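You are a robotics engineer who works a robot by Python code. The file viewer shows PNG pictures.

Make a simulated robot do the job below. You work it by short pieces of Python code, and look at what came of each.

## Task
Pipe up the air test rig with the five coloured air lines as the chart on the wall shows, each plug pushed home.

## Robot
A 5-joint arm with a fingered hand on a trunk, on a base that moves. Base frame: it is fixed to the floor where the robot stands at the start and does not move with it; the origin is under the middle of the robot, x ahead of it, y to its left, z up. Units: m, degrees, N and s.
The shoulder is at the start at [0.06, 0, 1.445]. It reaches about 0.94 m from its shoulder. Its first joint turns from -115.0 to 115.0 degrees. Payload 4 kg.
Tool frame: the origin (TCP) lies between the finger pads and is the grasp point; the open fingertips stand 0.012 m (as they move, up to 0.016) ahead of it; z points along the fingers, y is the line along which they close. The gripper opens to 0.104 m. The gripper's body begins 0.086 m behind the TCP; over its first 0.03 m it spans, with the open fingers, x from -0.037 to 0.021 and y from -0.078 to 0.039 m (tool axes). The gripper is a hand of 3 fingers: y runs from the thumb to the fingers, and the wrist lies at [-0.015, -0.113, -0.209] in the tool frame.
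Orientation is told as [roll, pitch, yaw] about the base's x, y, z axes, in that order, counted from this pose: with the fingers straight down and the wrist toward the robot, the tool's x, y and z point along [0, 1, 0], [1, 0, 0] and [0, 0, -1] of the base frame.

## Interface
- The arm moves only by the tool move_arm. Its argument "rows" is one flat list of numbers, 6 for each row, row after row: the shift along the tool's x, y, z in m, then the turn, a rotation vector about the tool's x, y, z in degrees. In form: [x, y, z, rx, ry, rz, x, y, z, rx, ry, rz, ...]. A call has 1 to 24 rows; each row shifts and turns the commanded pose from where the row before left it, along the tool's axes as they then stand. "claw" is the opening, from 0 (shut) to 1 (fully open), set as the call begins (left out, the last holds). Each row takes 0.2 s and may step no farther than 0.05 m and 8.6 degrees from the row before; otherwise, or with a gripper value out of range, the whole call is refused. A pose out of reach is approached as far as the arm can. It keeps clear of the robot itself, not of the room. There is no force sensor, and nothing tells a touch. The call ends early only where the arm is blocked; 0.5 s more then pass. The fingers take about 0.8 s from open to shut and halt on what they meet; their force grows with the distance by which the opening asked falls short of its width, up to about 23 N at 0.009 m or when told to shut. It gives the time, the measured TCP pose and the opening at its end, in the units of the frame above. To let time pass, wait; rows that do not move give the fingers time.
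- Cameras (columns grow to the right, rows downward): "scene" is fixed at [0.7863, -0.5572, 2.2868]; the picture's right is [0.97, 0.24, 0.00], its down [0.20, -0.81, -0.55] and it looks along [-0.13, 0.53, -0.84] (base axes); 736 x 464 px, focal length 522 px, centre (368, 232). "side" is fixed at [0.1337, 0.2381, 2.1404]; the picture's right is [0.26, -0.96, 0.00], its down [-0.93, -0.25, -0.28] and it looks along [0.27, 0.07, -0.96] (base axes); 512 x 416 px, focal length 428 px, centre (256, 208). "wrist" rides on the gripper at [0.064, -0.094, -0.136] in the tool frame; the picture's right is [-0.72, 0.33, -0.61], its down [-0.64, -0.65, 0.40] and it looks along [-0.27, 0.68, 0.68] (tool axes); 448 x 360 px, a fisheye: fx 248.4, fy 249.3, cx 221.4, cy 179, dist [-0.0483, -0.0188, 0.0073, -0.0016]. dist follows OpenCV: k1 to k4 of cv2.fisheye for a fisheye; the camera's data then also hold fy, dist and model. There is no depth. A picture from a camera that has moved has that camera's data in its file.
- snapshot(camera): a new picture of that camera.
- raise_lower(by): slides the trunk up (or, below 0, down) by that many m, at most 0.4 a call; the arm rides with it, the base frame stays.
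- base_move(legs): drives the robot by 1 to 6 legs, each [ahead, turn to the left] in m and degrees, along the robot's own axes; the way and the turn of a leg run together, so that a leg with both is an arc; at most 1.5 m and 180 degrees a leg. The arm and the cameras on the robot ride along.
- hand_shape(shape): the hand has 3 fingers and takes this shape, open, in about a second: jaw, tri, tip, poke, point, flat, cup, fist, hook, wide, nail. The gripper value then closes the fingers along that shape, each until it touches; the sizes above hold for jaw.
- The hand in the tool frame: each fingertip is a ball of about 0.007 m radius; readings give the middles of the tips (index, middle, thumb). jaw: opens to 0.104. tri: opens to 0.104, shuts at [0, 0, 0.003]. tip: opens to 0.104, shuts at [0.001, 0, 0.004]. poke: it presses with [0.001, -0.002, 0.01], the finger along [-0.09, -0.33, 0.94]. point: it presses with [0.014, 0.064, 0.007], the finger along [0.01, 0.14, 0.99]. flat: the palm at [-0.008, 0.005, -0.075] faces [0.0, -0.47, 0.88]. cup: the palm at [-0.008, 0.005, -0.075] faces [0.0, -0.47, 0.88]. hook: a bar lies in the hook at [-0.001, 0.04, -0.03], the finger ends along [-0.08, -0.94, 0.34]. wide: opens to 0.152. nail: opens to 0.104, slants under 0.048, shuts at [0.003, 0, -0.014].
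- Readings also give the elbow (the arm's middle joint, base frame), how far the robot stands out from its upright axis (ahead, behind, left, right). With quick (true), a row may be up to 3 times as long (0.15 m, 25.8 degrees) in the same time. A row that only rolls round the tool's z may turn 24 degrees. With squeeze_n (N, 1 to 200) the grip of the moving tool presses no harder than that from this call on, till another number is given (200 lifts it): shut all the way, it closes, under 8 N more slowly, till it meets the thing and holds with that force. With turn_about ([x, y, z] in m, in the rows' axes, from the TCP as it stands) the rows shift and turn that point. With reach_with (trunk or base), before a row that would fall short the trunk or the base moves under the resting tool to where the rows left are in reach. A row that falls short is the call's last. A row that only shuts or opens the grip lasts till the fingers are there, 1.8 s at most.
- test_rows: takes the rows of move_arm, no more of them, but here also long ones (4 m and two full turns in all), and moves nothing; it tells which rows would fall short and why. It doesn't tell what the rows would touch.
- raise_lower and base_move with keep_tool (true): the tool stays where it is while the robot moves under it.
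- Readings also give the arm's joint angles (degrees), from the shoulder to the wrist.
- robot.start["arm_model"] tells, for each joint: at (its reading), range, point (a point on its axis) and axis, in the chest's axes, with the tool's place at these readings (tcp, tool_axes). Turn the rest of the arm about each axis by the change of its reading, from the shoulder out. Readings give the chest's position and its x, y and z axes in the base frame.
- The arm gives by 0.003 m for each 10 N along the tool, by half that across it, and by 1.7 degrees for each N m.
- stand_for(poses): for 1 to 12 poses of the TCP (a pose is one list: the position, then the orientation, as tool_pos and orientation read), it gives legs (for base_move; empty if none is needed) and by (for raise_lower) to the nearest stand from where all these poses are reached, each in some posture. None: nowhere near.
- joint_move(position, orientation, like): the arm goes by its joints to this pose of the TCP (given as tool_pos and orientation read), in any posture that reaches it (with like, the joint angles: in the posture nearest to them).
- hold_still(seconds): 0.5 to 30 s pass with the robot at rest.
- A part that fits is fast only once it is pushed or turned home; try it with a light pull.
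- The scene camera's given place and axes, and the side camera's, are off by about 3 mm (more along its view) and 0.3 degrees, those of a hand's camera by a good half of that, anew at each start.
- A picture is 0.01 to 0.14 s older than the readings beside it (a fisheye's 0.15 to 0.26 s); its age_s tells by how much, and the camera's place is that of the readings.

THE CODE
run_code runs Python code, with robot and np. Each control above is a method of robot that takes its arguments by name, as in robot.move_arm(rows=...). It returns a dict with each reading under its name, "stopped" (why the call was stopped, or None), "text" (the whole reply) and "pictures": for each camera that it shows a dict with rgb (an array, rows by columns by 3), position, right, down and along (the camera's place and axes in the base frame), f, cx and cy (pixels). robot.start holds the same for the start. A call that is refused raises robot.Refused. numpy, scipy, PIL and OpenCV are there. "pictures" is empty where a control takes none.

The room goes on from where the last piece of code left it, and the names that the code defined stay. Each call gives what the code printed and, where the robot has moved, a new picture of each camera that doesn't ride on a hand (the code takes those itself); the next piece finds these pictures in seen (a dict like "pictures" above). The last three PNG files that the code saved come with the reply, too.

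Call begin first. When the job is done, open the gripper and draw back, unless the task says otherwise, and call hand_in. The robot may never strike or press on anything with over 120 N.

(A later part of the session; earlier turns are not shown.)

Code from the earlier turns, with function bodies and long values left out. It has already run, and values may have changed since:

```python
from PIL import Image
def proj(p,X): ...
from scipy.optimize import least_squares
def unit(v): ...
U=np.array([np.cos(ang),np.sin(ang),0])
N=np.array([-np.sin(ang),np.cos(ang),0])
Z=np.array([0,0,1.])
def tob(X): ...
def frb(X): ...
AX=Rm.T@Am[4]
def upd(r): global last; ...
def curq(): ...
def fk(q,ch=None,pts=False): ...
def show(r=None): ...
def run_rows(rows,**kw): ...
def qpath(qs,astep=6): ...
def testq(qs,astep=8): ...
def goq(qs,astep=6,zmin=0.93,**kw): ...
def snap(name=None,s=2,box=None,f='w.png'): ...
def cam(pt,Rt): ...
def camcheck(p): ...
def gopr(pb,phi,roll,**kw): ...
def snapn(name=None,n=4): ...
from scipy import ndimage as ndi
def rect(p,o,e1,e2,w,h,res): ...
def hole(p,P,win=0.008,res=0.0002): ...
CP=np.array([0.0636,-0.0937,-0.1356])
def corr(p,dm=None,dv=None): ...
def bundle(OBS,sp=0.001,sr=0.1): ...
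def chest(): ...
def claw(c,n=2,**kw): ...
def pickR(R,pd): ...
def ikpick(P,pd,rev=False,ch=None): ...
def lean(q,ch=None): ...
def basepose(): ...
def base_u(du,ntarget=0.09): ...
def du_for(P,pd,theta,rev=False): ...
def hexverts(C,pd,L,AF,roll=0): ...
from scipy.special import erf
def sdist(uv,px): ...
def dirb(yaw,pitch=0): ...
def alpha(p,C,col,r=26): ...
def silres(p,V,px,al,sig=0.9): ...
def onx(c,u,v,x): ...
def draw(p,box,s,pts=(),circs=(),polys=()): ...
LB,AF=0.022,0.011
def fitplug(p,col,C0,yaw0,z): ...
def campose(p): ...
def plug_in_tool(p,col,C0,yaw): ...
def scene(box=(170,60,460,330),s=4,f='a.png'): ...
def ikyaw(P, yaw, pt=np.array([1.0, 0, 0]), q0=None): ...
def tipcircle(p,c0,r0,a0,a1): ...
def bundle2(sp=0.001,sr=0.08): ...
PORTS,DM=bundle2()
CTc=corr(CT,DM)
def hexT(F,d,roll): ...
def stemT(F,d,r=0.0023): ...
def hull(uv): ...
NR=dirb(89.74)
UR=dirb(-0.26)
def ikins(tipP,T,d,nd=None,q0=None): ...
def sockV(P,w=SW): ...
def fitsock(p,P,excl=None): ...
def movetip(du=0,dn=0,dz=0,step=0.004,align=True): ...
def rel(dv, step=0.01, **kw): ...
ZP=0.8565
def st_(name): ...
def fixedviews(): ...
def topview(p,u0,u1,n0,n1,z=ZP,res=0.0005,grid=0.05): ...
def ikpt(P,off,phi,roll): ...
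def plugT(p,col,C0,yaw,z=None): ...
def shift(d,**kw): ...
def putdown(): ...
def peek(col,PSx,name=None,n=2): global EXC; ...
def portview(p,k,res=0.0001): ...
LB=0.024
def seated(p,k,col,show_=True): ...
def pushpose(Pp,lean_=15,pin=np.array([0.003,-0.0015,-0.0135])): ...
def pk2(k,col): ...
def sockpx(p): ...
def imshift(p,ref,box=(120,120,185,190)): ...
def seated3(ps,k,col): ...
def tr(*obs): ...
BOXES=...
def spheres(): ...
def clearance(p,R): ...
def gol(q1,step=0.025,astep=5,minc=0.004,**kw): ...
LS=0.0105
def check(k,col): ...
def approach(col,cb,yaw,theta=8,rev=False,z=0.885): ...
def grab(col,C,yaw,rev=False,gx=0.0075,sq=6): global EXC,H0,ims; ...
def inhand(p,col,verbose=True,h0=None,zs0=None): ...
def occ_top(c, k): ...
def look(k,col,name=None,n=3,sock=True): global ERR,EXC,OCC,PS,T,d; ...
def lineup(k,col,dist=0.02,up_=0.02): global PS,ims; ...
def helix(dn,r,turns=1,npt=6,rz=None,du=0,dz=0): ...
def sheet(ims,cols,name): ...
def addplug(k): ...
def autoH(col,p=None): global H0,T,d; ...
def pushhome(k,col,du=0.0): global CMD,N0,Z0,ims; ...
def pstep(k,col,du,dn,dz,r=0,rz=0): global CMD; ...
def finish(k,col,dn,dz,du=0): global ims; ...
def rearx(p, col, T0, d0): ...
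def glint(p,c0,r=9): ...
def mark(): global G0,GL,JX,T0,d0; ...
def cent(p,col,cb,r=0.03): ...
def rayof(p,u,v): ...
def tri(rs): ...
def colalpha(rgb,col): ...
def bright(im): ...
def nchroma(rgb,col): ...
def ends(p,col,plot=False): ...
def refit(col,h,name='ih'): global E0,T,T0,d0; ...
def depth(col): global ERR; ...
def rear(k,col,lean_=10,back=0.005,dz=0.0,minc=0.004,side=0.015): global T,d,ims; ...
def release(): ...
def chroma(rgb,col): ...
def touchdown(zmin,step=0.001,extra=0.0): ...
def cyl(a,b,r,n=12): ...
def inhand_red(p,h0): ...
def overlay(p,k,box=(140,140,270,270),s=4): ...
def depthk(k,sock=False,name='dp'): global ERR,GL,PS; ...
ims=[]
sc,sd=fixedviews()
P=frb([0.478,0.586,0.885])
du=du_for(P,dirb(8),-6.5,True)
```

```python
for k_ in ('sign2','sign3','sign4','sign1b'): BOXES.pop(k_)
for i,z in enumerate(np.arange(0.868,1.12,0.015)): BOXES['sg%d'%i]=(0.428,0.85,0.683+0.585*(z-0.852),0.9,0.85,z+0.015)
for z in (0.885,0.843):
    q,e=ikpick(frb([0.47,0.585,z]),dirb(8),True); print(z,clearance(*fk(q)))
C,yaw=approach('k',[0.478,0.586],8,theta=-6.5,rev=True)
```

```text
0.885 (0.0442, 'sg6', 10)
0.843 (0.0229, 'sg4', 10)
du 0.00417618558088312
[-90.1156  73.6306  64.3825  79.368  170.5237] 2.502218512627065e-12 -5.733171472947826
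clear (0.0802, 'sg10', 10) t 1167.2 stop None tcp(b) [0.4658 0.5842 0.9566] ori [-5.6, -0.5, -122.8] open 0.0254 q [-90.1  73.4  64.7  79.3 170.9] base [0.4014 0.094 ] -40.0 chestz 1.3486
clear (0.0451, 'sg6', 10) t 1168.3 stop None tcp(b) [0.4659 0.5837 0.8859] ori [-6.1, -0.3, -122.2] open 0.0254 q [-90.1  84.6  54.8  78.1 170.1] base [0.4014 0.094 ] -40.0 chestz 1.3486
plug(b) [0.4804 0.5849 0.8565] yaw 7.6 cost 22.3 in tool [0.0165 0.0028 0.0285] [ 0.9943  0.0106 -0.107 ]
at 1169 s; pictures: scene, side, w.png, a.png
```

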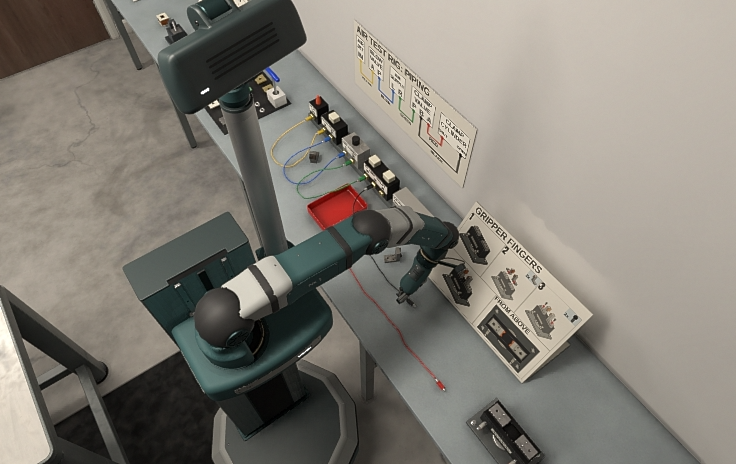

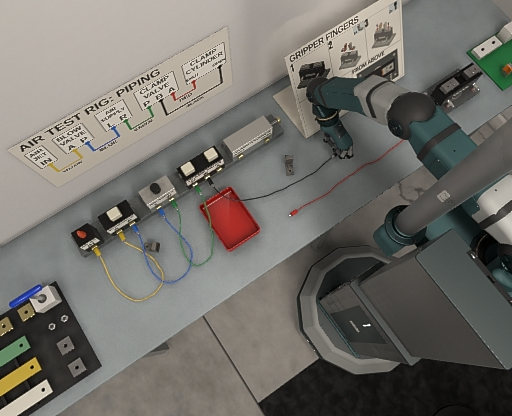

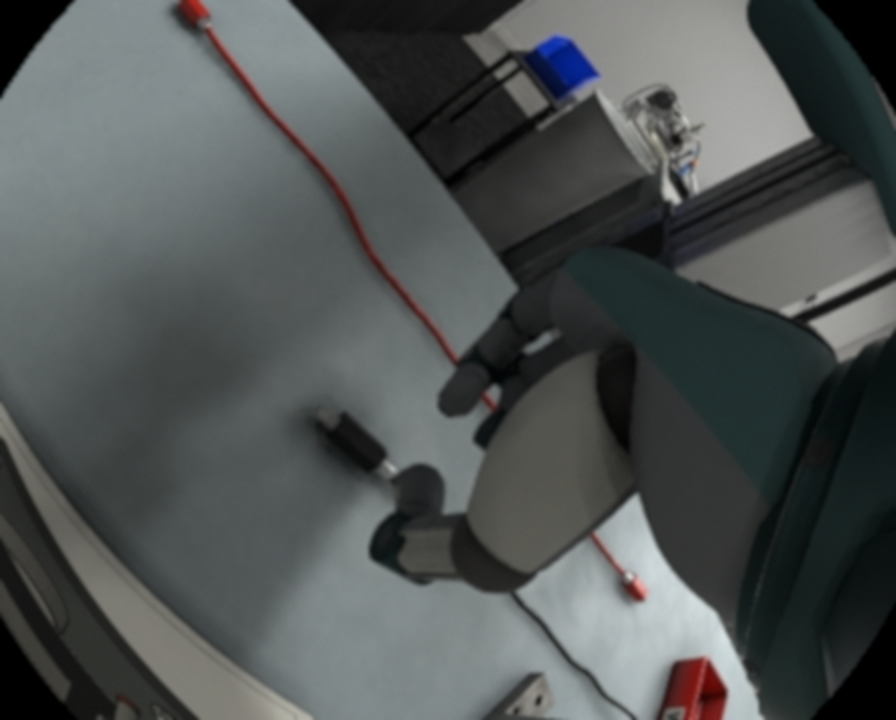

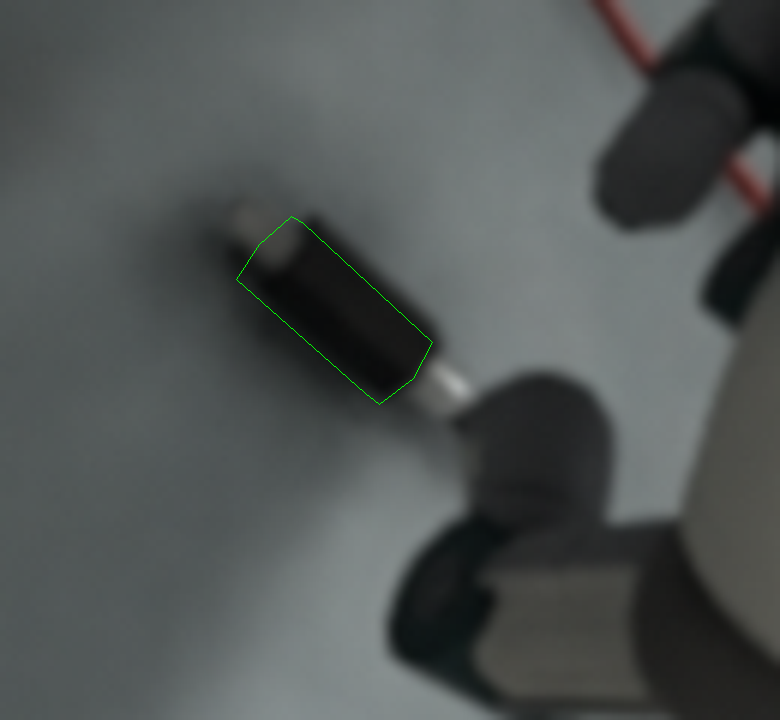

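```python
C=frb([0.4795,0.5837,ZP]); yaw=7.6
G=np.array([0.0075,-0.001,-0.0125]); pd=dirb(yaw)
q,e=ikpick(C,pd,True); R=fk(q)[1]; P=C-R@G; P[2]=0.850
q,e=ikpick(P,pd,True); print('lean',lean(q),q,e)
gol(ikpick(P+0.015*Z,pd,True)[0],step=0.012); gol(q,step=0.008); upd(robot.hold_still(seconds=0.5))
p=snapn('gr0'); t,R=campose(p); print(tob(C-R@G-t))
Image.fromarray(bright(draw(p,(160,170,270,280),6,polys=[hull(proj(corr(p,DM),hexverts(C,pd,LB,AF)))]))).save('a.png')
```

```text
lean -5.864032120156137 [-89.5459  90.5774  48.8019  78.0192 170.3101] 1.7184012828201546e-11
clear (0.0376, 'sg5', 10) t 1169.6 stop None tcp(b) [0.4694 0.5825 0.8641] ori [-5.9, -0.2, -123.0] open 0.0254 q [-89.5  88.   51.6  77.7 170.5] base [0.4014 0.094 ] -40.0 chestz 1.3486
clear (0.0304, 'sg5', 10) t 1170.3 stop None tcp(b) [0.4696 0.5831 0.8522] ori [-5.9, -0.2, -123.0] open 0.0254 q [-89.6  90.5  48.7  78.1 170.5] base [0.4014 0.094 ] -40.0 chestz 1.3486
[-0.0006 -0.0018 -0.0051]
at 1171 s; pictures: scene, side, a.png
```

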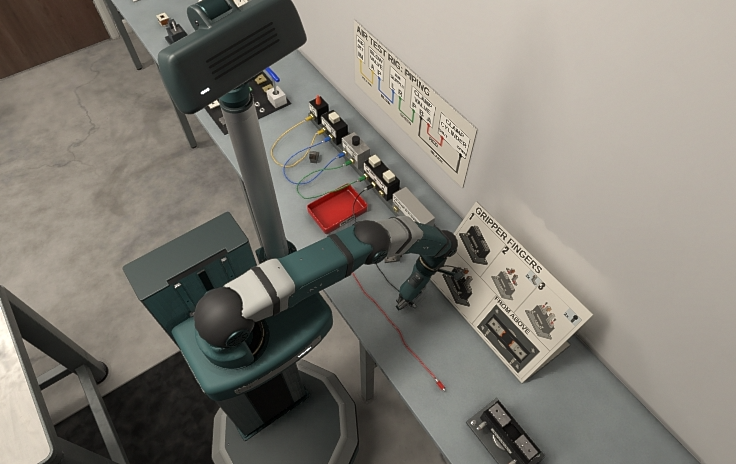

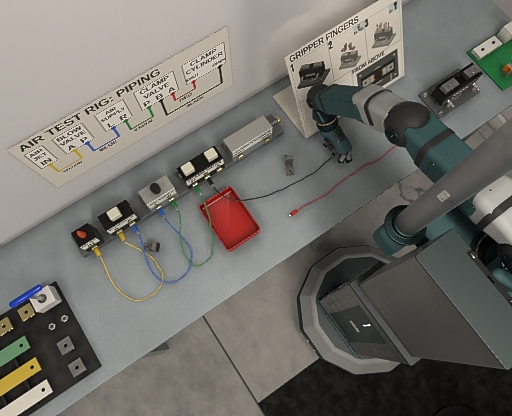

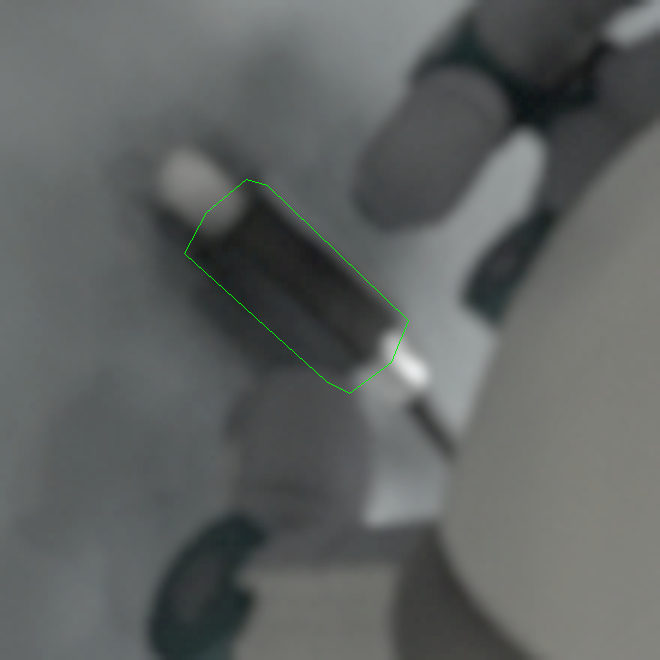

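```python
ims=[]
shift(-0.0003*U-0.001*N-0.004*Z); touchdown(0.8418)
claw(0.0,n=1,squeeze_n=6); st_('gr2')
shift(0.016*Z-0.002*U,step=0.008); st_('gr3')
claw(0.0,n=1,squeeze_n=7); shift(0.03*Z-0.012*U); st_('gr4')
sheet([bright(i) for i in ims],3,'a.png')
```

```text
0.8444 False; 0.845 False; 0.8437 True; [[0.0019, 0.0206, -0.0142], [-0.0089, -0.0043, -0.0473], [0.0031, -0.0193, -0.0151]]
gr2 0.009 [[0.0025, 0.0107, -0.0151], [-0.009, -0.0021, -0.0541], [0.0021, -0.0139, -0.0145]] 0.8441
gr3 0.0085 [[0.0025, 0.0107, -0.0151], [-0.0092, -0.0016, -0.0583], [0.0021, -0.0139, -0.0145]] 0.8594
gr4 0.0084 [[0.0025, 0.0107, -0.0151], [-0.0092, -0.0016, -0.0583], [0.0033, -0.0141, -0.0152]] 0.8893
at 1180 s; pictures: scene, side, a.png
```

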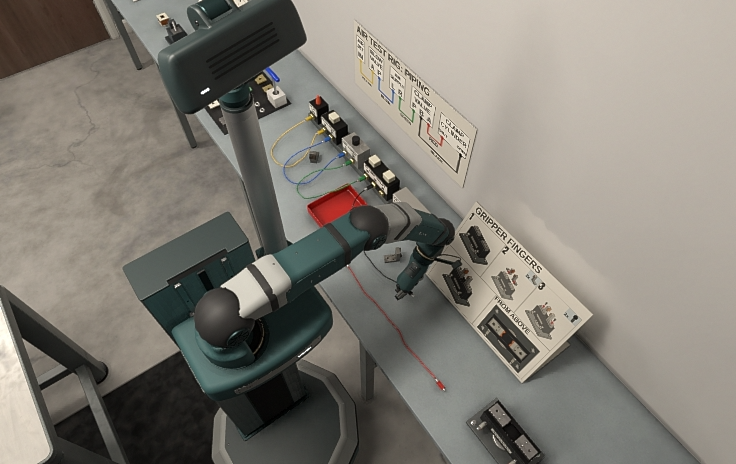

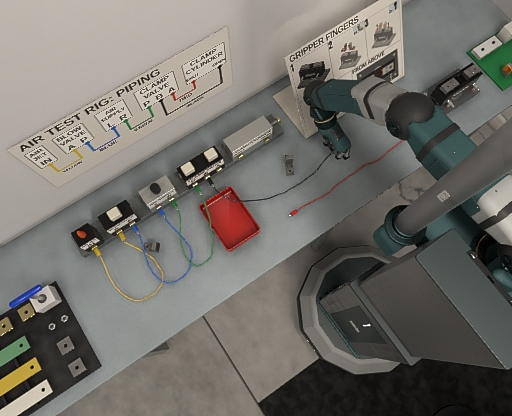

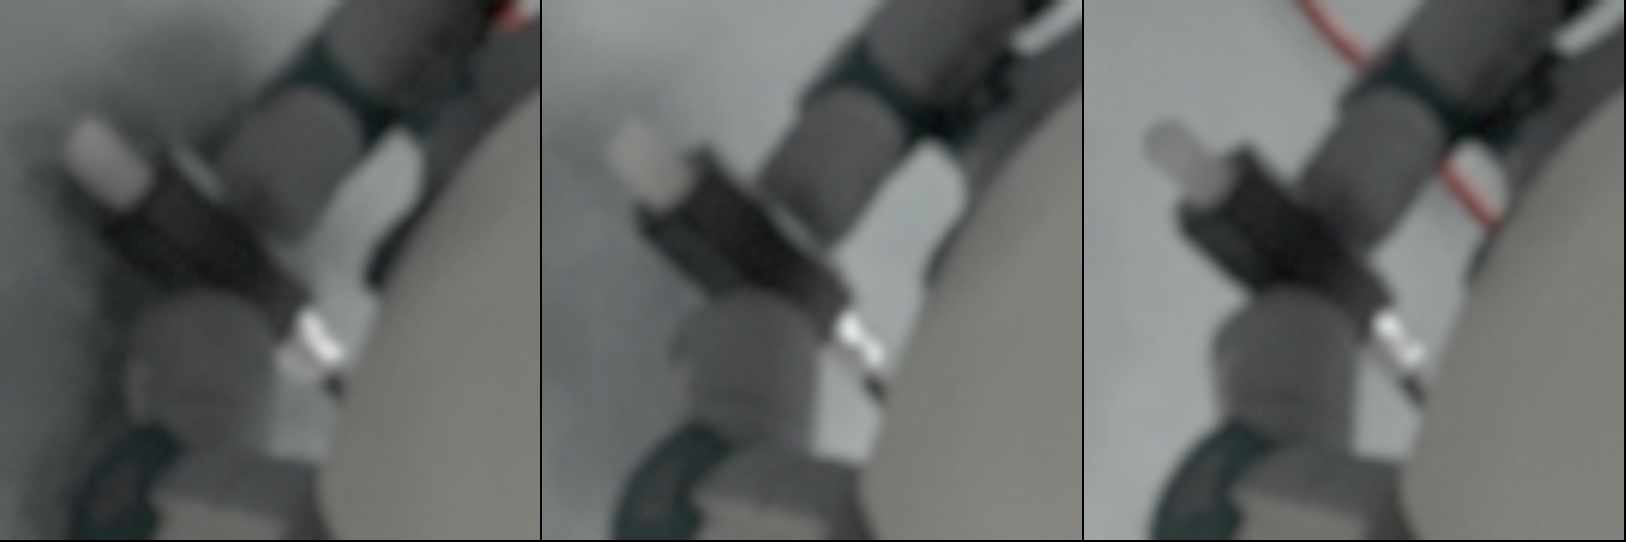

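```python
def inhand_dark(p,h0):
    ft=np.array(p['last']['fingertips']); mid=(ft[0]+ft[2])/2; nn=unit(ft[0]-ft[2]); nn=unit([0,nn[1],0.5*nn[2]])
    xs,yy=np.meshgrid(np.arange(178,242),np.arange(188,246)); px=np.stack([xs.ravel(),yy.ravel()],1).astype(float)
    g=p['rgb'][yy,xs].astype(float).mean(2); gs=ndi.gaussian_filter(g,0.7); hi=np.minimum(ndi.maximum_filter(gs,9),np.percentile(g,85)); lo=np.percentile(g,5)*1.3
    al=((hi-g)/np.maximum(hi-lo,15)).clip(0,1).ravel()
    th=proj(CTc,ft[2]); ix=proj(CTc,ft[0]+[0,0.003,0]); keep=(np.hypot(*(px-th).T)>17)&(np.hypot(*(px-ix).T)>16.5)&~((px[:,1]>th[1])&(np.abs(px[:,0]-th[0])<15))&~((px[:,0]>ix[0])&(px[:,1]<ix[1]))&(px[:,0]+0.35*px[:,1]<319)
    def par(x):
        d=unit([1,x[3],x[4]]); return np.array([0.003,x[1],x[2]])+d*(x[0]-0.003)/d[0],d
    def polys(x):
        F,d=par(x); return [proj(CTc,cyl(F,F-d*LB,x[5])),proj(CTc,cyl(F,F+d*(LS-0.0005),0.003)),proj(CTc,cyl(F-d*(LB-0.001),F-d*(LB+0.008),0.0036))]
    x=np.array([0.019,mid[1],mid[2]+0.001,-0.02,h0,0.0057]); px0,al0=px[keep],al[keep]
    for it in range(2):
        P3=polys(x); k=(sdist(P3[0],px0)<5)&(sdist(P3[1],px0)>1.0)&(sdist(P3[2],px0)>1.0); px,al=px0[k],al0[k]
        def f(x):
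            F,d=par(x); return np.r_[0.5*(1-erf(sdist(polys(x)[0],px)/1.6))-al,(np.array([0.003,x[1],x[2]])-mid)@nn/0.0001,(d@AX-h0)/0.002,(x[5]-0.0057)/0.0002]
        s=least_squares(f,x,x_scale=[1e-3,1e-3,1e-3,.05,.05,1e-3],loss='soft_l1',f_scale=0.4); x=s.x
    F,d=par(x); print(x,'tip',F+d*LS,'cost',round(s.cost,1),'perp',d@unit(ft[0]-ft[2]))
    return F+d*LS,d,bright(draw(p,(180,175,270,265),5,polys=[hull(q) for q in polys(x)]))
q,e=ikpick(frb([0.43,0.57,0.95]),dirb(10),True); gol(q)
q,e=ikyaw(frb([0.40,0.585,0.985]),25); gol(q)
upd(robot.base_move(legs=[[-0.125,-0.3]],keep_tool=True)); show()
upd(robot.hold_still(seconds=0.5)); p=snapn('ihA'); ims=[inhand_dark(p,-0.08)[2]]
q,e=ikyaw(frb([0.315,0.65,1.0]),70); gol(q)
q,e=ikyaw(frb([0.29,0.678,0.95]),88); gol(q); upd(robot.hold_still(seconds=0.5))
p=snapn('ih'); T,d,im=inhand_dark(p,-0.08); ims.append(im); sheet(ims,2,'a.png')
sc,sd=fixedviews()
Image.fromarray(topview(sc,-0.2,0.98,0.34,0.82,res=0.0008)).save('c.png')
for dist in (0.016,0.008,0.0,-0.006,-0.011):
    q=ikins(PORTS[9]-NR*dist,T,d); print('  ',dist,q,q[1:4].sum(),clearance(*fk(q)))
```

```text
clear (0.063, 'sg7', 10) t 1180.9 stop None tcp(b) [0.4322 0.5701 0.9511] ori [-5.1, 0.0, -119.1] open 0.0084 q [-94.3  71.8  69.4  75.7 171.5] base [0.4014 0.094 ] -40.0 chestz 1.3486
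clear (0.1015, 'sg10', 10) t 1183.0 stop None tcp(b) [0.3983 0.5856 0.9837] ori [-0.4, 36.2, -105.7] open 0.0084 q [-97.3  50.3 107.1  23.1 162.6] base [0.4014 0.094 ] -40.0 chestz 1.3486
t 1186.2 stop None tcp(b) [0.3933 0.5857 0.9843] ori [-0.3, 36.5, -105.9] open 0.0084 q [-81.8  50.3 107.1  22.9 147.1] base [0.2689 0.0898] -40.3 chestz 1.3481
[ 0.0189 -0.0017 -0.0121  0.0271 -0.1213  0.0059] tip [ 0.0294 -0.001  -0.0153] cost 5.5 perp -0.005621246576649084
clear (0.0869, 'br2', 13) t 1189.1 stop None tcp(b) [0.3154 0.6493 0.9994] ori [-0.6, 36.7, -60.7] open 0.0084 q [-88.6  54.9  91.5  33.8 108.5] base [0.2691 0.0898] -40.3 chestz 1.3481
clear (0.0408, 'br2', 13) t 1190.3 stop None tcp(b) [0.2886 0.6782 0.9504] ori [-0.3, 37.1, -43.0] open 0.0084 q [-90.6  65.7  78.2  36.   93. ] base [0.2691 0.0898] -40.3 chestz 1.3481
[ 0.0191 -0.0017 -0.0127  0.0009 -0.1013  0.006 ] tip [ 0.0295 -0.0017 -0.0154] cost 11.6 perp -0.03162886116409484
   0.016 [-89.3984  77.3558  64.0244  43.2133  86.1702] 184.59342162234944 (-0.0015, 'br2', 15)
   0.008 [-89.4026  78.601   61.1162  44.8762  86.1744] 184.59342001313303 (0.0065, 'br2', 15)
   0.0 [-89.4066  79.9422  58.0305  46.6208  86.1785] 184.59341847144287 (0.0145, 'br2', 15)
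   -0.006 [-89.4096  81.0225  55.577   47.9939  86.1815] 184.59341735704834 (0.0121, 's9', 1)
   -0.011 [-89.4121  81.9802  53.4242  49.189   86.1839] 184.5934164546863 (0.0071, 's9', 1)
at 1191 s; pictures: scene, side, a.png, c.png
```

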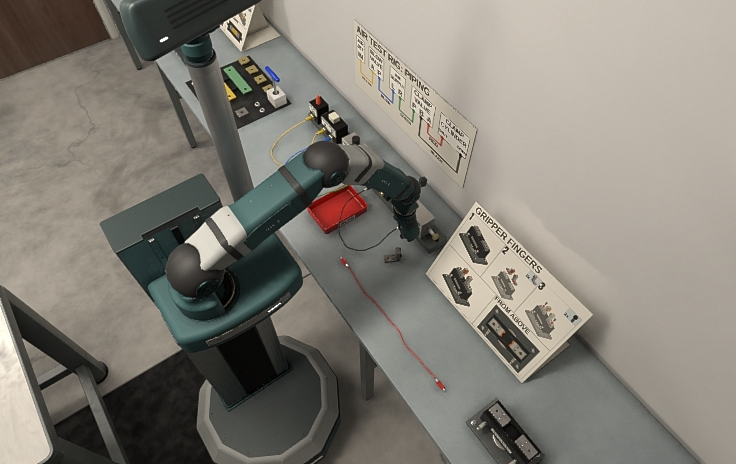

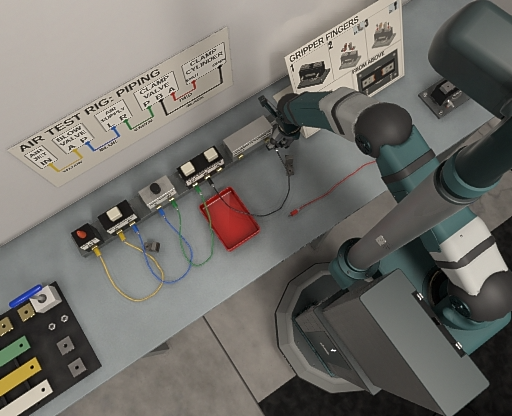

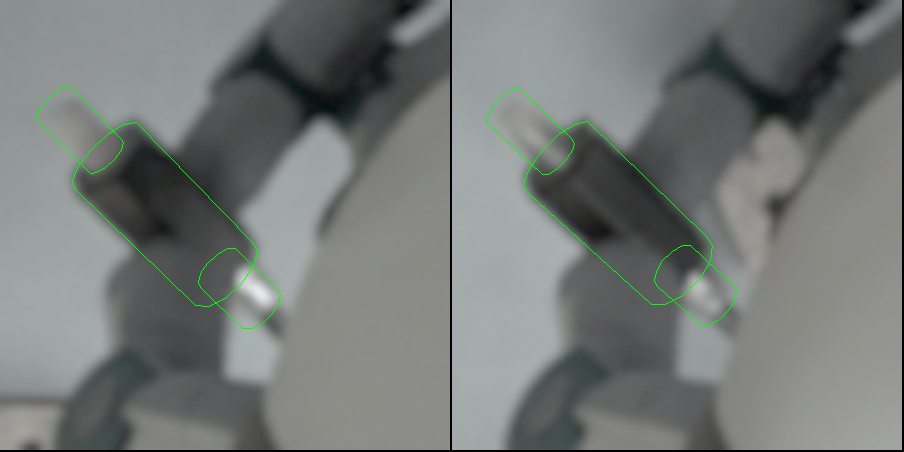

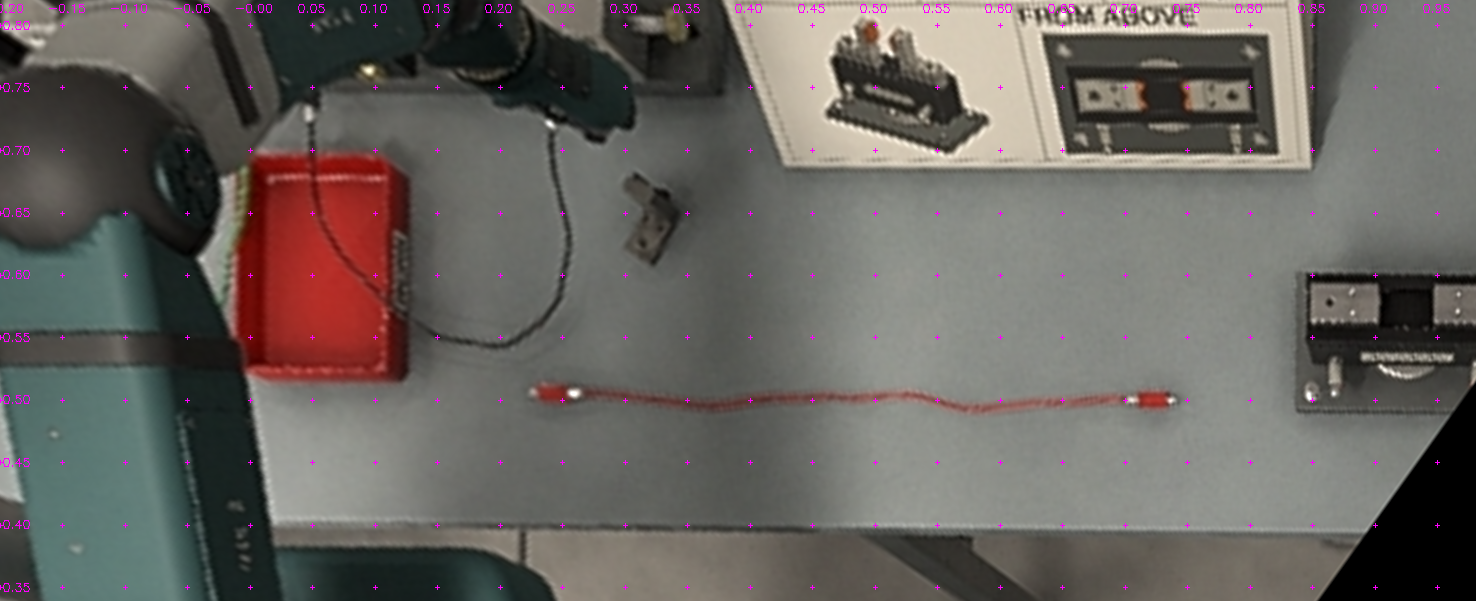

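```python
T,d,im=inhand_dark(p,-0.06); T=T+np.array([0,0.0003,0]); T0,d0=T.copy(),d.copy()
Ps,x=fitsock(p,PORTS[9]); print(x*1e3); PS=PORTS[9].copy()
gol(ikins(PS-NR*0.022+Z*0.028,T,d),step=0.008); upd(robot.hold_still(seconds=0.5))
p=snapn('s9'); Ps,x=fitsock(p,PORTS[9]); print(x*1e3); ims=[overlay(p,9,(130,130,260,260))]
gol(ikins(PS-NR*0.012+Z*0.016,T,d),step=0.008); upd(robot.hold_still(seconds=0.5))
p=snapn('s9b'); Ps,x=fitsock(p,PORTS[9]); print(x*1e3); ims.append(overlay(p,9,(130,130,260,260)))
gol(ikins(PS-NR*0.006+Z*0.001,T,d),step=0.006); upd(robot.hold_still(seconds=0.5))
p=snapn('ih'); ims.append(overlay(p,9,(130,130,260,260))); inhand_dark(p,-0.06)
sheet(ims,3,'a.png')
```

```text
[ 0.019  -0.0017 -0.0127  0.0141 -0.086   0.006 ] tip [ 0.0295 -0.0013 -0.015 ] cost 11.7 perp -0.018399691327400408
[-1.254  -1.6334 16.4741]
clear (0.016, 'br2', 15) t 1192.0 stop None tcp(b) [0.2999 0.6741 0.9213] ori [-4.9, 37.1, -40.3] open 0.0084 q [-89.4  71.6  70.9  41.   86.3] base [0.2691 0.0898] -40.3 chestz 1.3482
[-0.6005 -0.3876 16.0264]
clear (0.0084, 'br2', 15) t 1193.6 stop None tcp(b) [0.3003 0.6873 0.91  ] ori [-5.0, 37.3, -39.9] open 0.0084 q [-89.4  75.3  65.   43.3  85.9] base [0.2691 0.0898] -40.3 chestz 1.3482
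[19.6548  3.5066 62.4897]
clear (0.0077, 'br2', 15) t 1195.1 stop None tcp(b) [0.3003 0.6915 0.8947] ori [-4.4, 37.1, -40.1] open 0.0084 q [-89.4  77.9  62.4  42.9  86.4] base [0.2691 0.0898] -40.3 chestz 1.3482
[ 0.019  -0.0017 -0.012   0.0404 -0.106   0.006 ] tip [ 0.0294 -0.0006 -0.0148] cost 9.9 perp 0.007685061366590423
at 1196 s; pictures: scene, side, a.png
```

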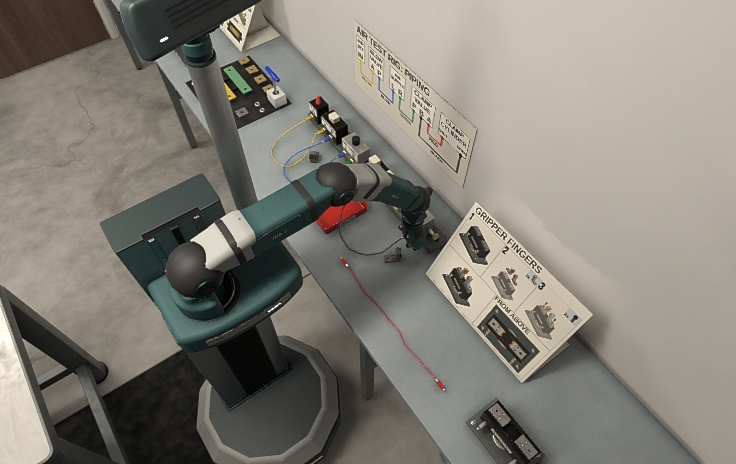

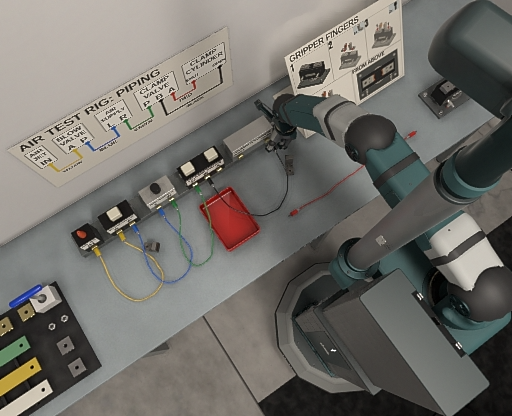

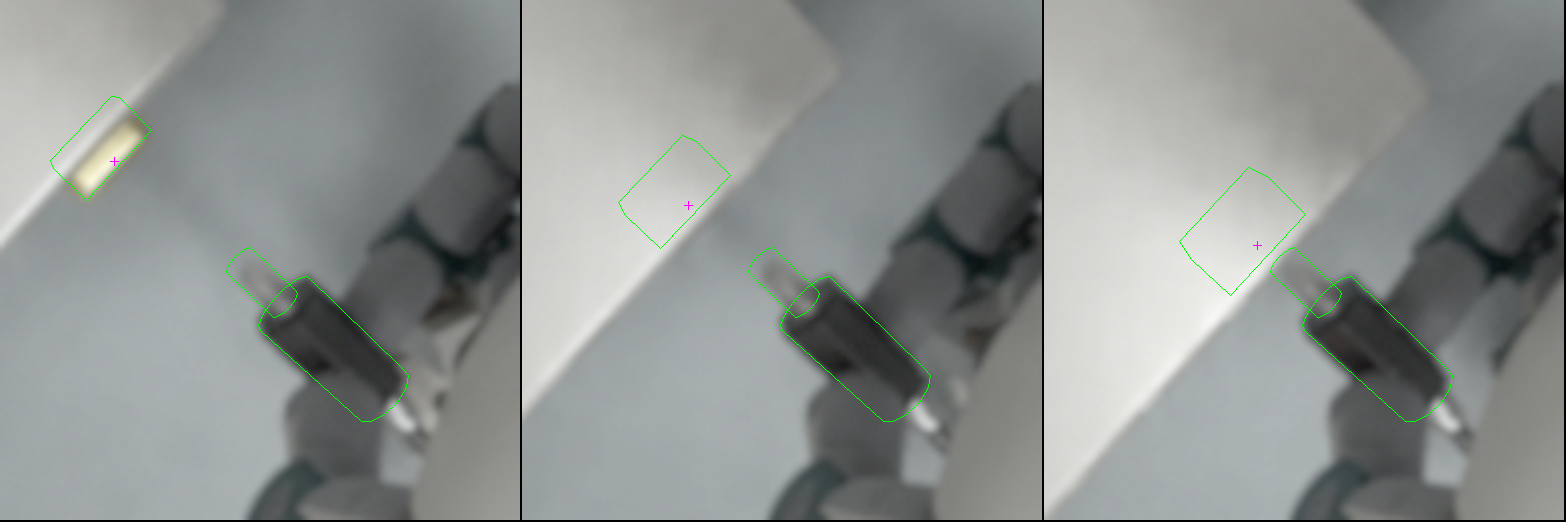

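```python
PS=PORTS[9]-UR*0.0007-NR*0.0005; T=T+np.array([0,0.0003,0]); mark(); ims=[]
depthk(9)
movetip(-ERR[0],-ERR[1]-0.0005,0.0008-ERR[2],align=False); ims.append(depthk(9))
movetip(-ERR[0]*0.5,0.002,0,align=False); ims.append(depthk(9))
movetip(0,0.002,0.0005,align=False); ims.append(depthk(9))
helix(0.001,0.0007,rz=0.0012,dz=0.0003); ims.append(depthk(9))
sheet(ims,2,'a.png')
```

```text
glint [229.7866 234.0418] 168.87131909978524 [-0.9455 -0.8687]
slid 0.0 lat 0.0 (168) tip [ 2.  -4.7  0.3] tcp [300.3 692.5 894.2] ft [  2.5  10.7 -15.1   3.3 -14.1 -15.2] (0.0087, 'br2')
slid 0.7 lat -0.3 (138) tip [0.4 0.1 0.4] tcp [298.7 696.5 894.3] ft [  3.3  10.2 -12.9   3.4 -12.7 -16.2] (0.0131, 'br2')
slid 0.9 lat 0.1 (181) tip [-0.   1.3 -0.3] tcp [298.2 697.6 893.7] ft [  3.1  10.1 -13.5   3.4 -12.7 -16.2] (0.0125, 'br2')
slid 0.6 lat -0.3 (190) tip [-0.4  2.5  0.7] tcp [297.9 699.1 894.6] ft [  3.1  10.1 -13.5   1.6 -13.1 -16.4] (0.0159, 'br2')
slid -0.3 lat 1.1 (232) tip [-1.4  2.4  0.9] tcp [296.8 699.9 894.8] ft [  2.6   9.9 -13.5   2.4 -13.1 -15.2] (0.0157, 'br2')
at 1201 s; pictures: scene, side, a.png
```

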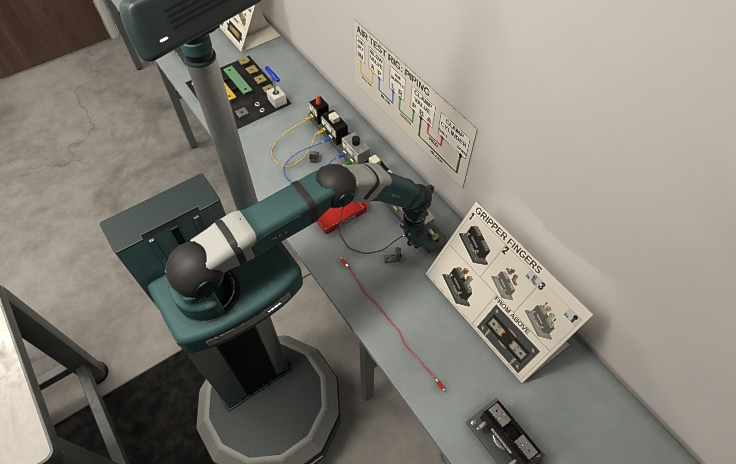

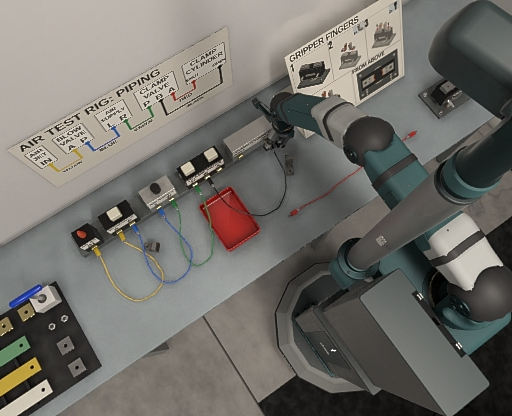

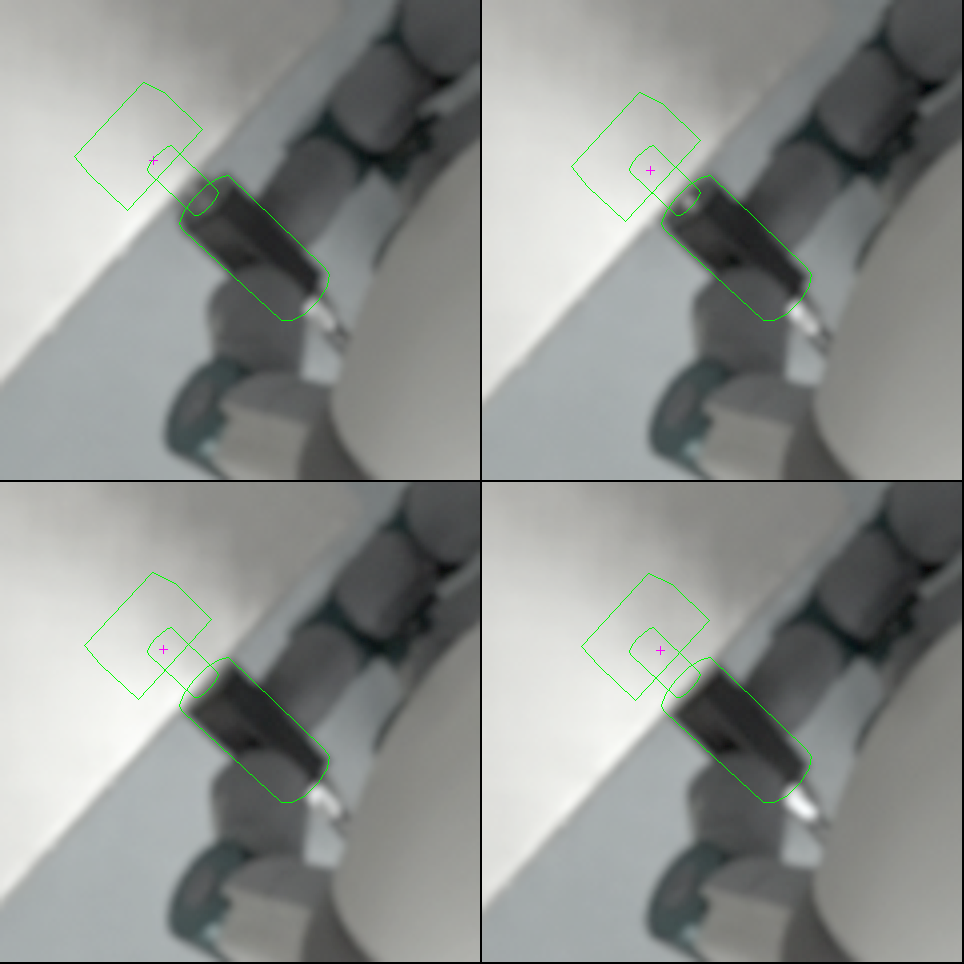

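```python
ims=[]
helix(0.0015,0.0007,rz=0.0012,dz=0.0005,du=0.0007); ims.append(depthk(9))
claw(0.0,n=2,squeeze_n=10)
helix(0.0013,0.0007,rz=0.0012); ims.append(depthk(9))
helix(0.0013,0.0007,rz=0.0012); ims.append(depthk(9))
sheet(ims,3,'a.png')
```

```text
slid -0.5 lat 0.5 (178) tip [-0.3  4.7  1.4] tcp [297.9 702.3 895.3] ft [  2.6   9.9 -13.5   2.6 -12.8 -15.2] (0.0142, 's9')
slid -0.9 lat 0.4 (232) tip [0.8 3.9 0.6] tcp [299.1 702.  894.5] ft [  4.4  10.3 -14.4   3.7 -13.8 -14.6] (0.0132, 's9')
slid -1.8 lat 0.4 (242) tip [0.2 3.6 0.9] tcp [298.5 702.5 894.9] ft [  4.4  10.3 -14.4   2.7 -12.9 -14.8] (0.0131, 's9')
at 1208 s; pictures: scene, side, a.png
```

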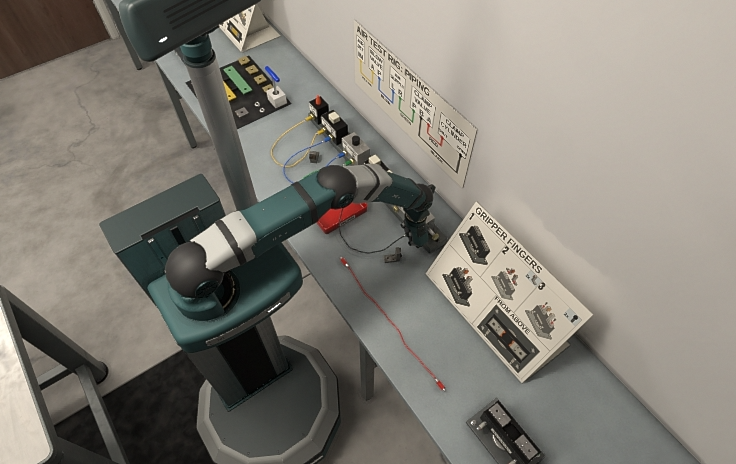

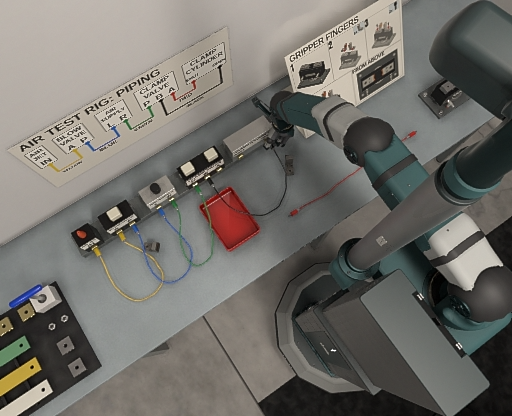

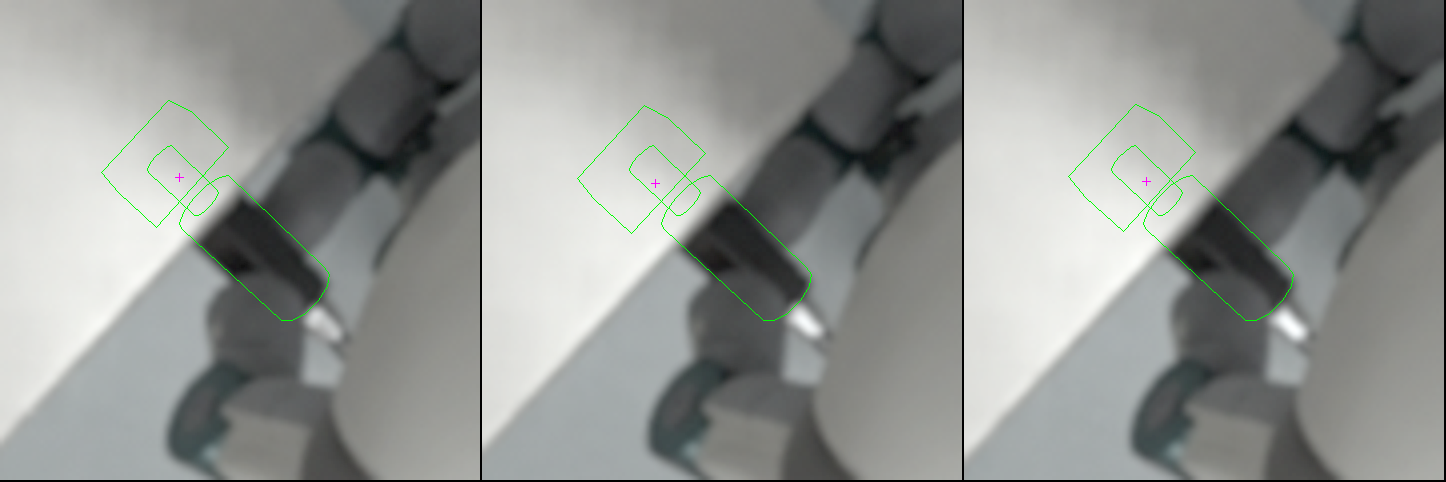

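```python
ims=[]
helix(0.0,0.001,rz=0.0015,dz=0.0012); ims.append(depthk(9))
helix(0.0005,0.001,rz=0.0015,dz=0.0012); ims.append(depthk(9))
sheet(ims,3,'a.png')
```

```text
slid -1.3 lat 1.1 (189) tip [0.5 4.5 2. ] tcp [298.8 703.  896. ] ft [  4.4  10.3 -14.4   2.8 -14.3 -14.1] (0.0124, 's9')
slid -1.3 lat 0.5 (179) tip [0.5 5.4 3. ] tcp [298.8 703.9 896.9] ft [  3.9   9.7 -13.9   3.9 -13.  -14.8] (0.0121, 's9')
at 1212 s; pictures: scene, side, a.png
```

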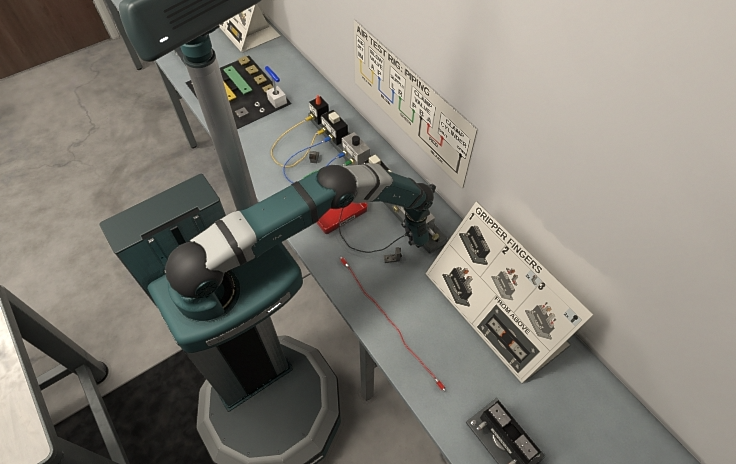

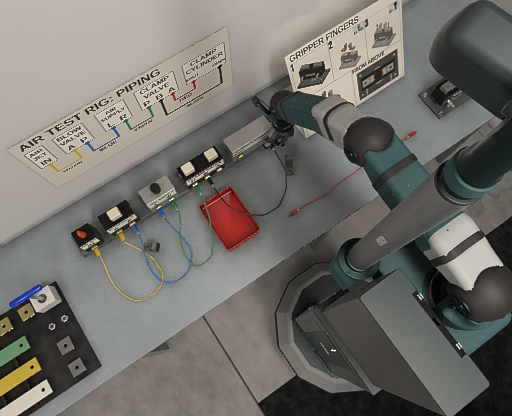

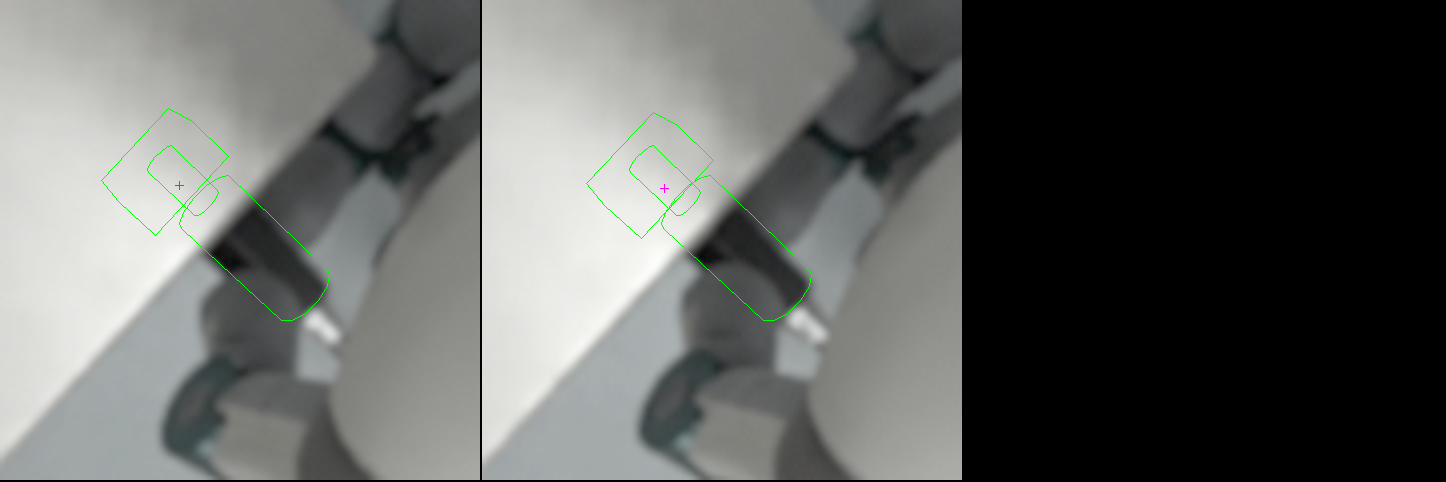

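```python
ims=[]
helix(0.001,0.001,rz=0.0015,dz=0.0003); ims.append(depthk(9))
helix(0.001,0.001,rz=0.0015,dz=0.0); ims.append(depthk(9))
sheet(ims,3,'a.png')
```

```text
slid -2.1 lat 0.4 (230) tip [0.4 5.3 2.5] tcp [298.7 704.6 896.4] ft [  3.9   9.7 -13.9   3.7 -12.6 -15.2] (0.0116, 's9')
slid -2.9 lat 1.1 (222) tip [1.2 6.  3.6] tcp [299.5 706.  897.5] ft [  3.4   9.6 -13.3   3.9 -13.1 -14.5] (0.0097, 's9')
at 1216 s; pictures: scene, side, a.png
```

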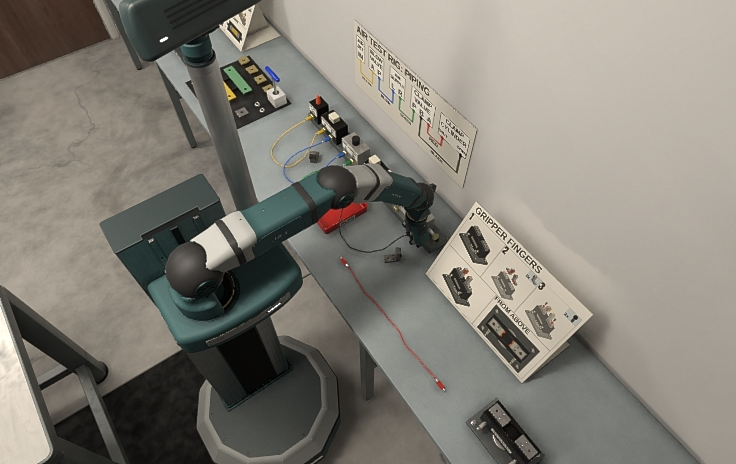

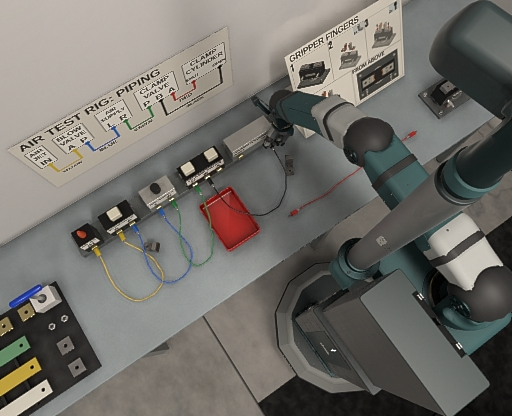

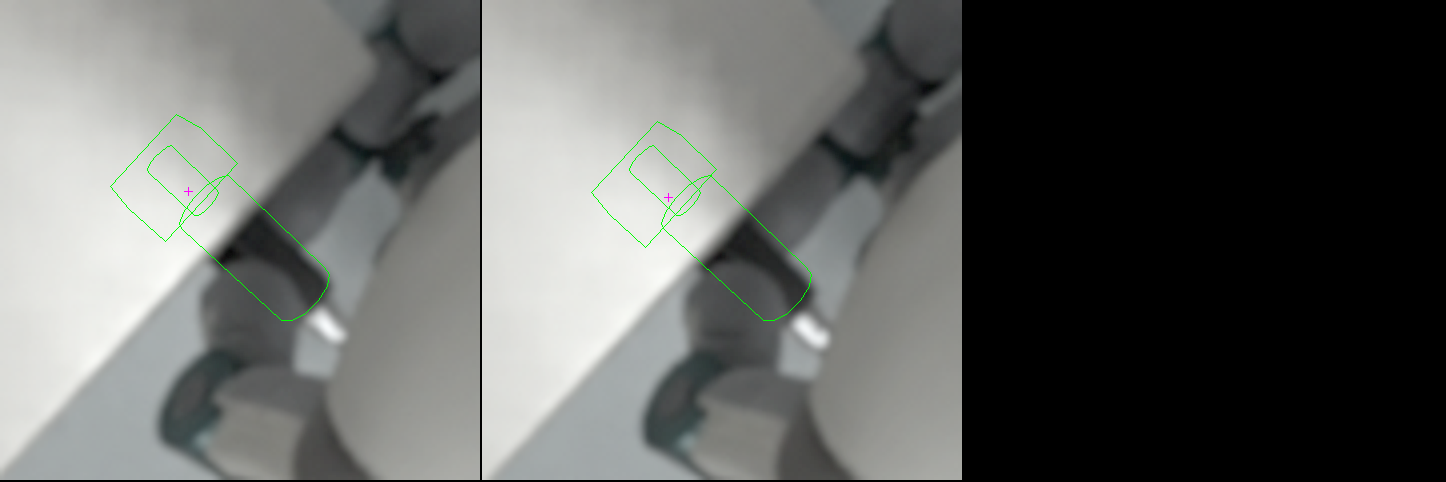

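```python
movetip(0,-0.003,-0.0015,align=False); release()
a=check(9,'k'); sheet([a],1,'a.png')
for lean_ in [5,7,9]:
    Pf=PORTS[9]-NR*(0.003+0.02+0.0045)
    q,_,_=pushpose(Pf,lean_); print(lean_,clearance(*fk(q)),q)
```

```text
clear (0.0341, 'br2', 13) t 1221.8 stop None tcp(b) [0.3146 0.6658 0.9509] ori [-0.6, 37.0, -40.3] open 0.0232 q [-88.   64.5  80.7  34.8  87.5] base [0.2691 0.0898] -40.3 chestz 1.3485
gap 3.9 lat -0.3 yaw -1.8 sock [ 0.499  -1.162  15.9038]
5 (0.0122, 'br2', 15) [-89.6772  74.5829  71.4576  28.9664  89.9765]
7 (0.0124, 'br2', 15) [-89.6772  73.8568  73.6332  25.5169  89.9763]
9 (0.0127, 'br2', 15) [-89.6772  73.2246  75.685   22.0973  89.9761]
at 1222 s; pictures: scene, side, a.png
```

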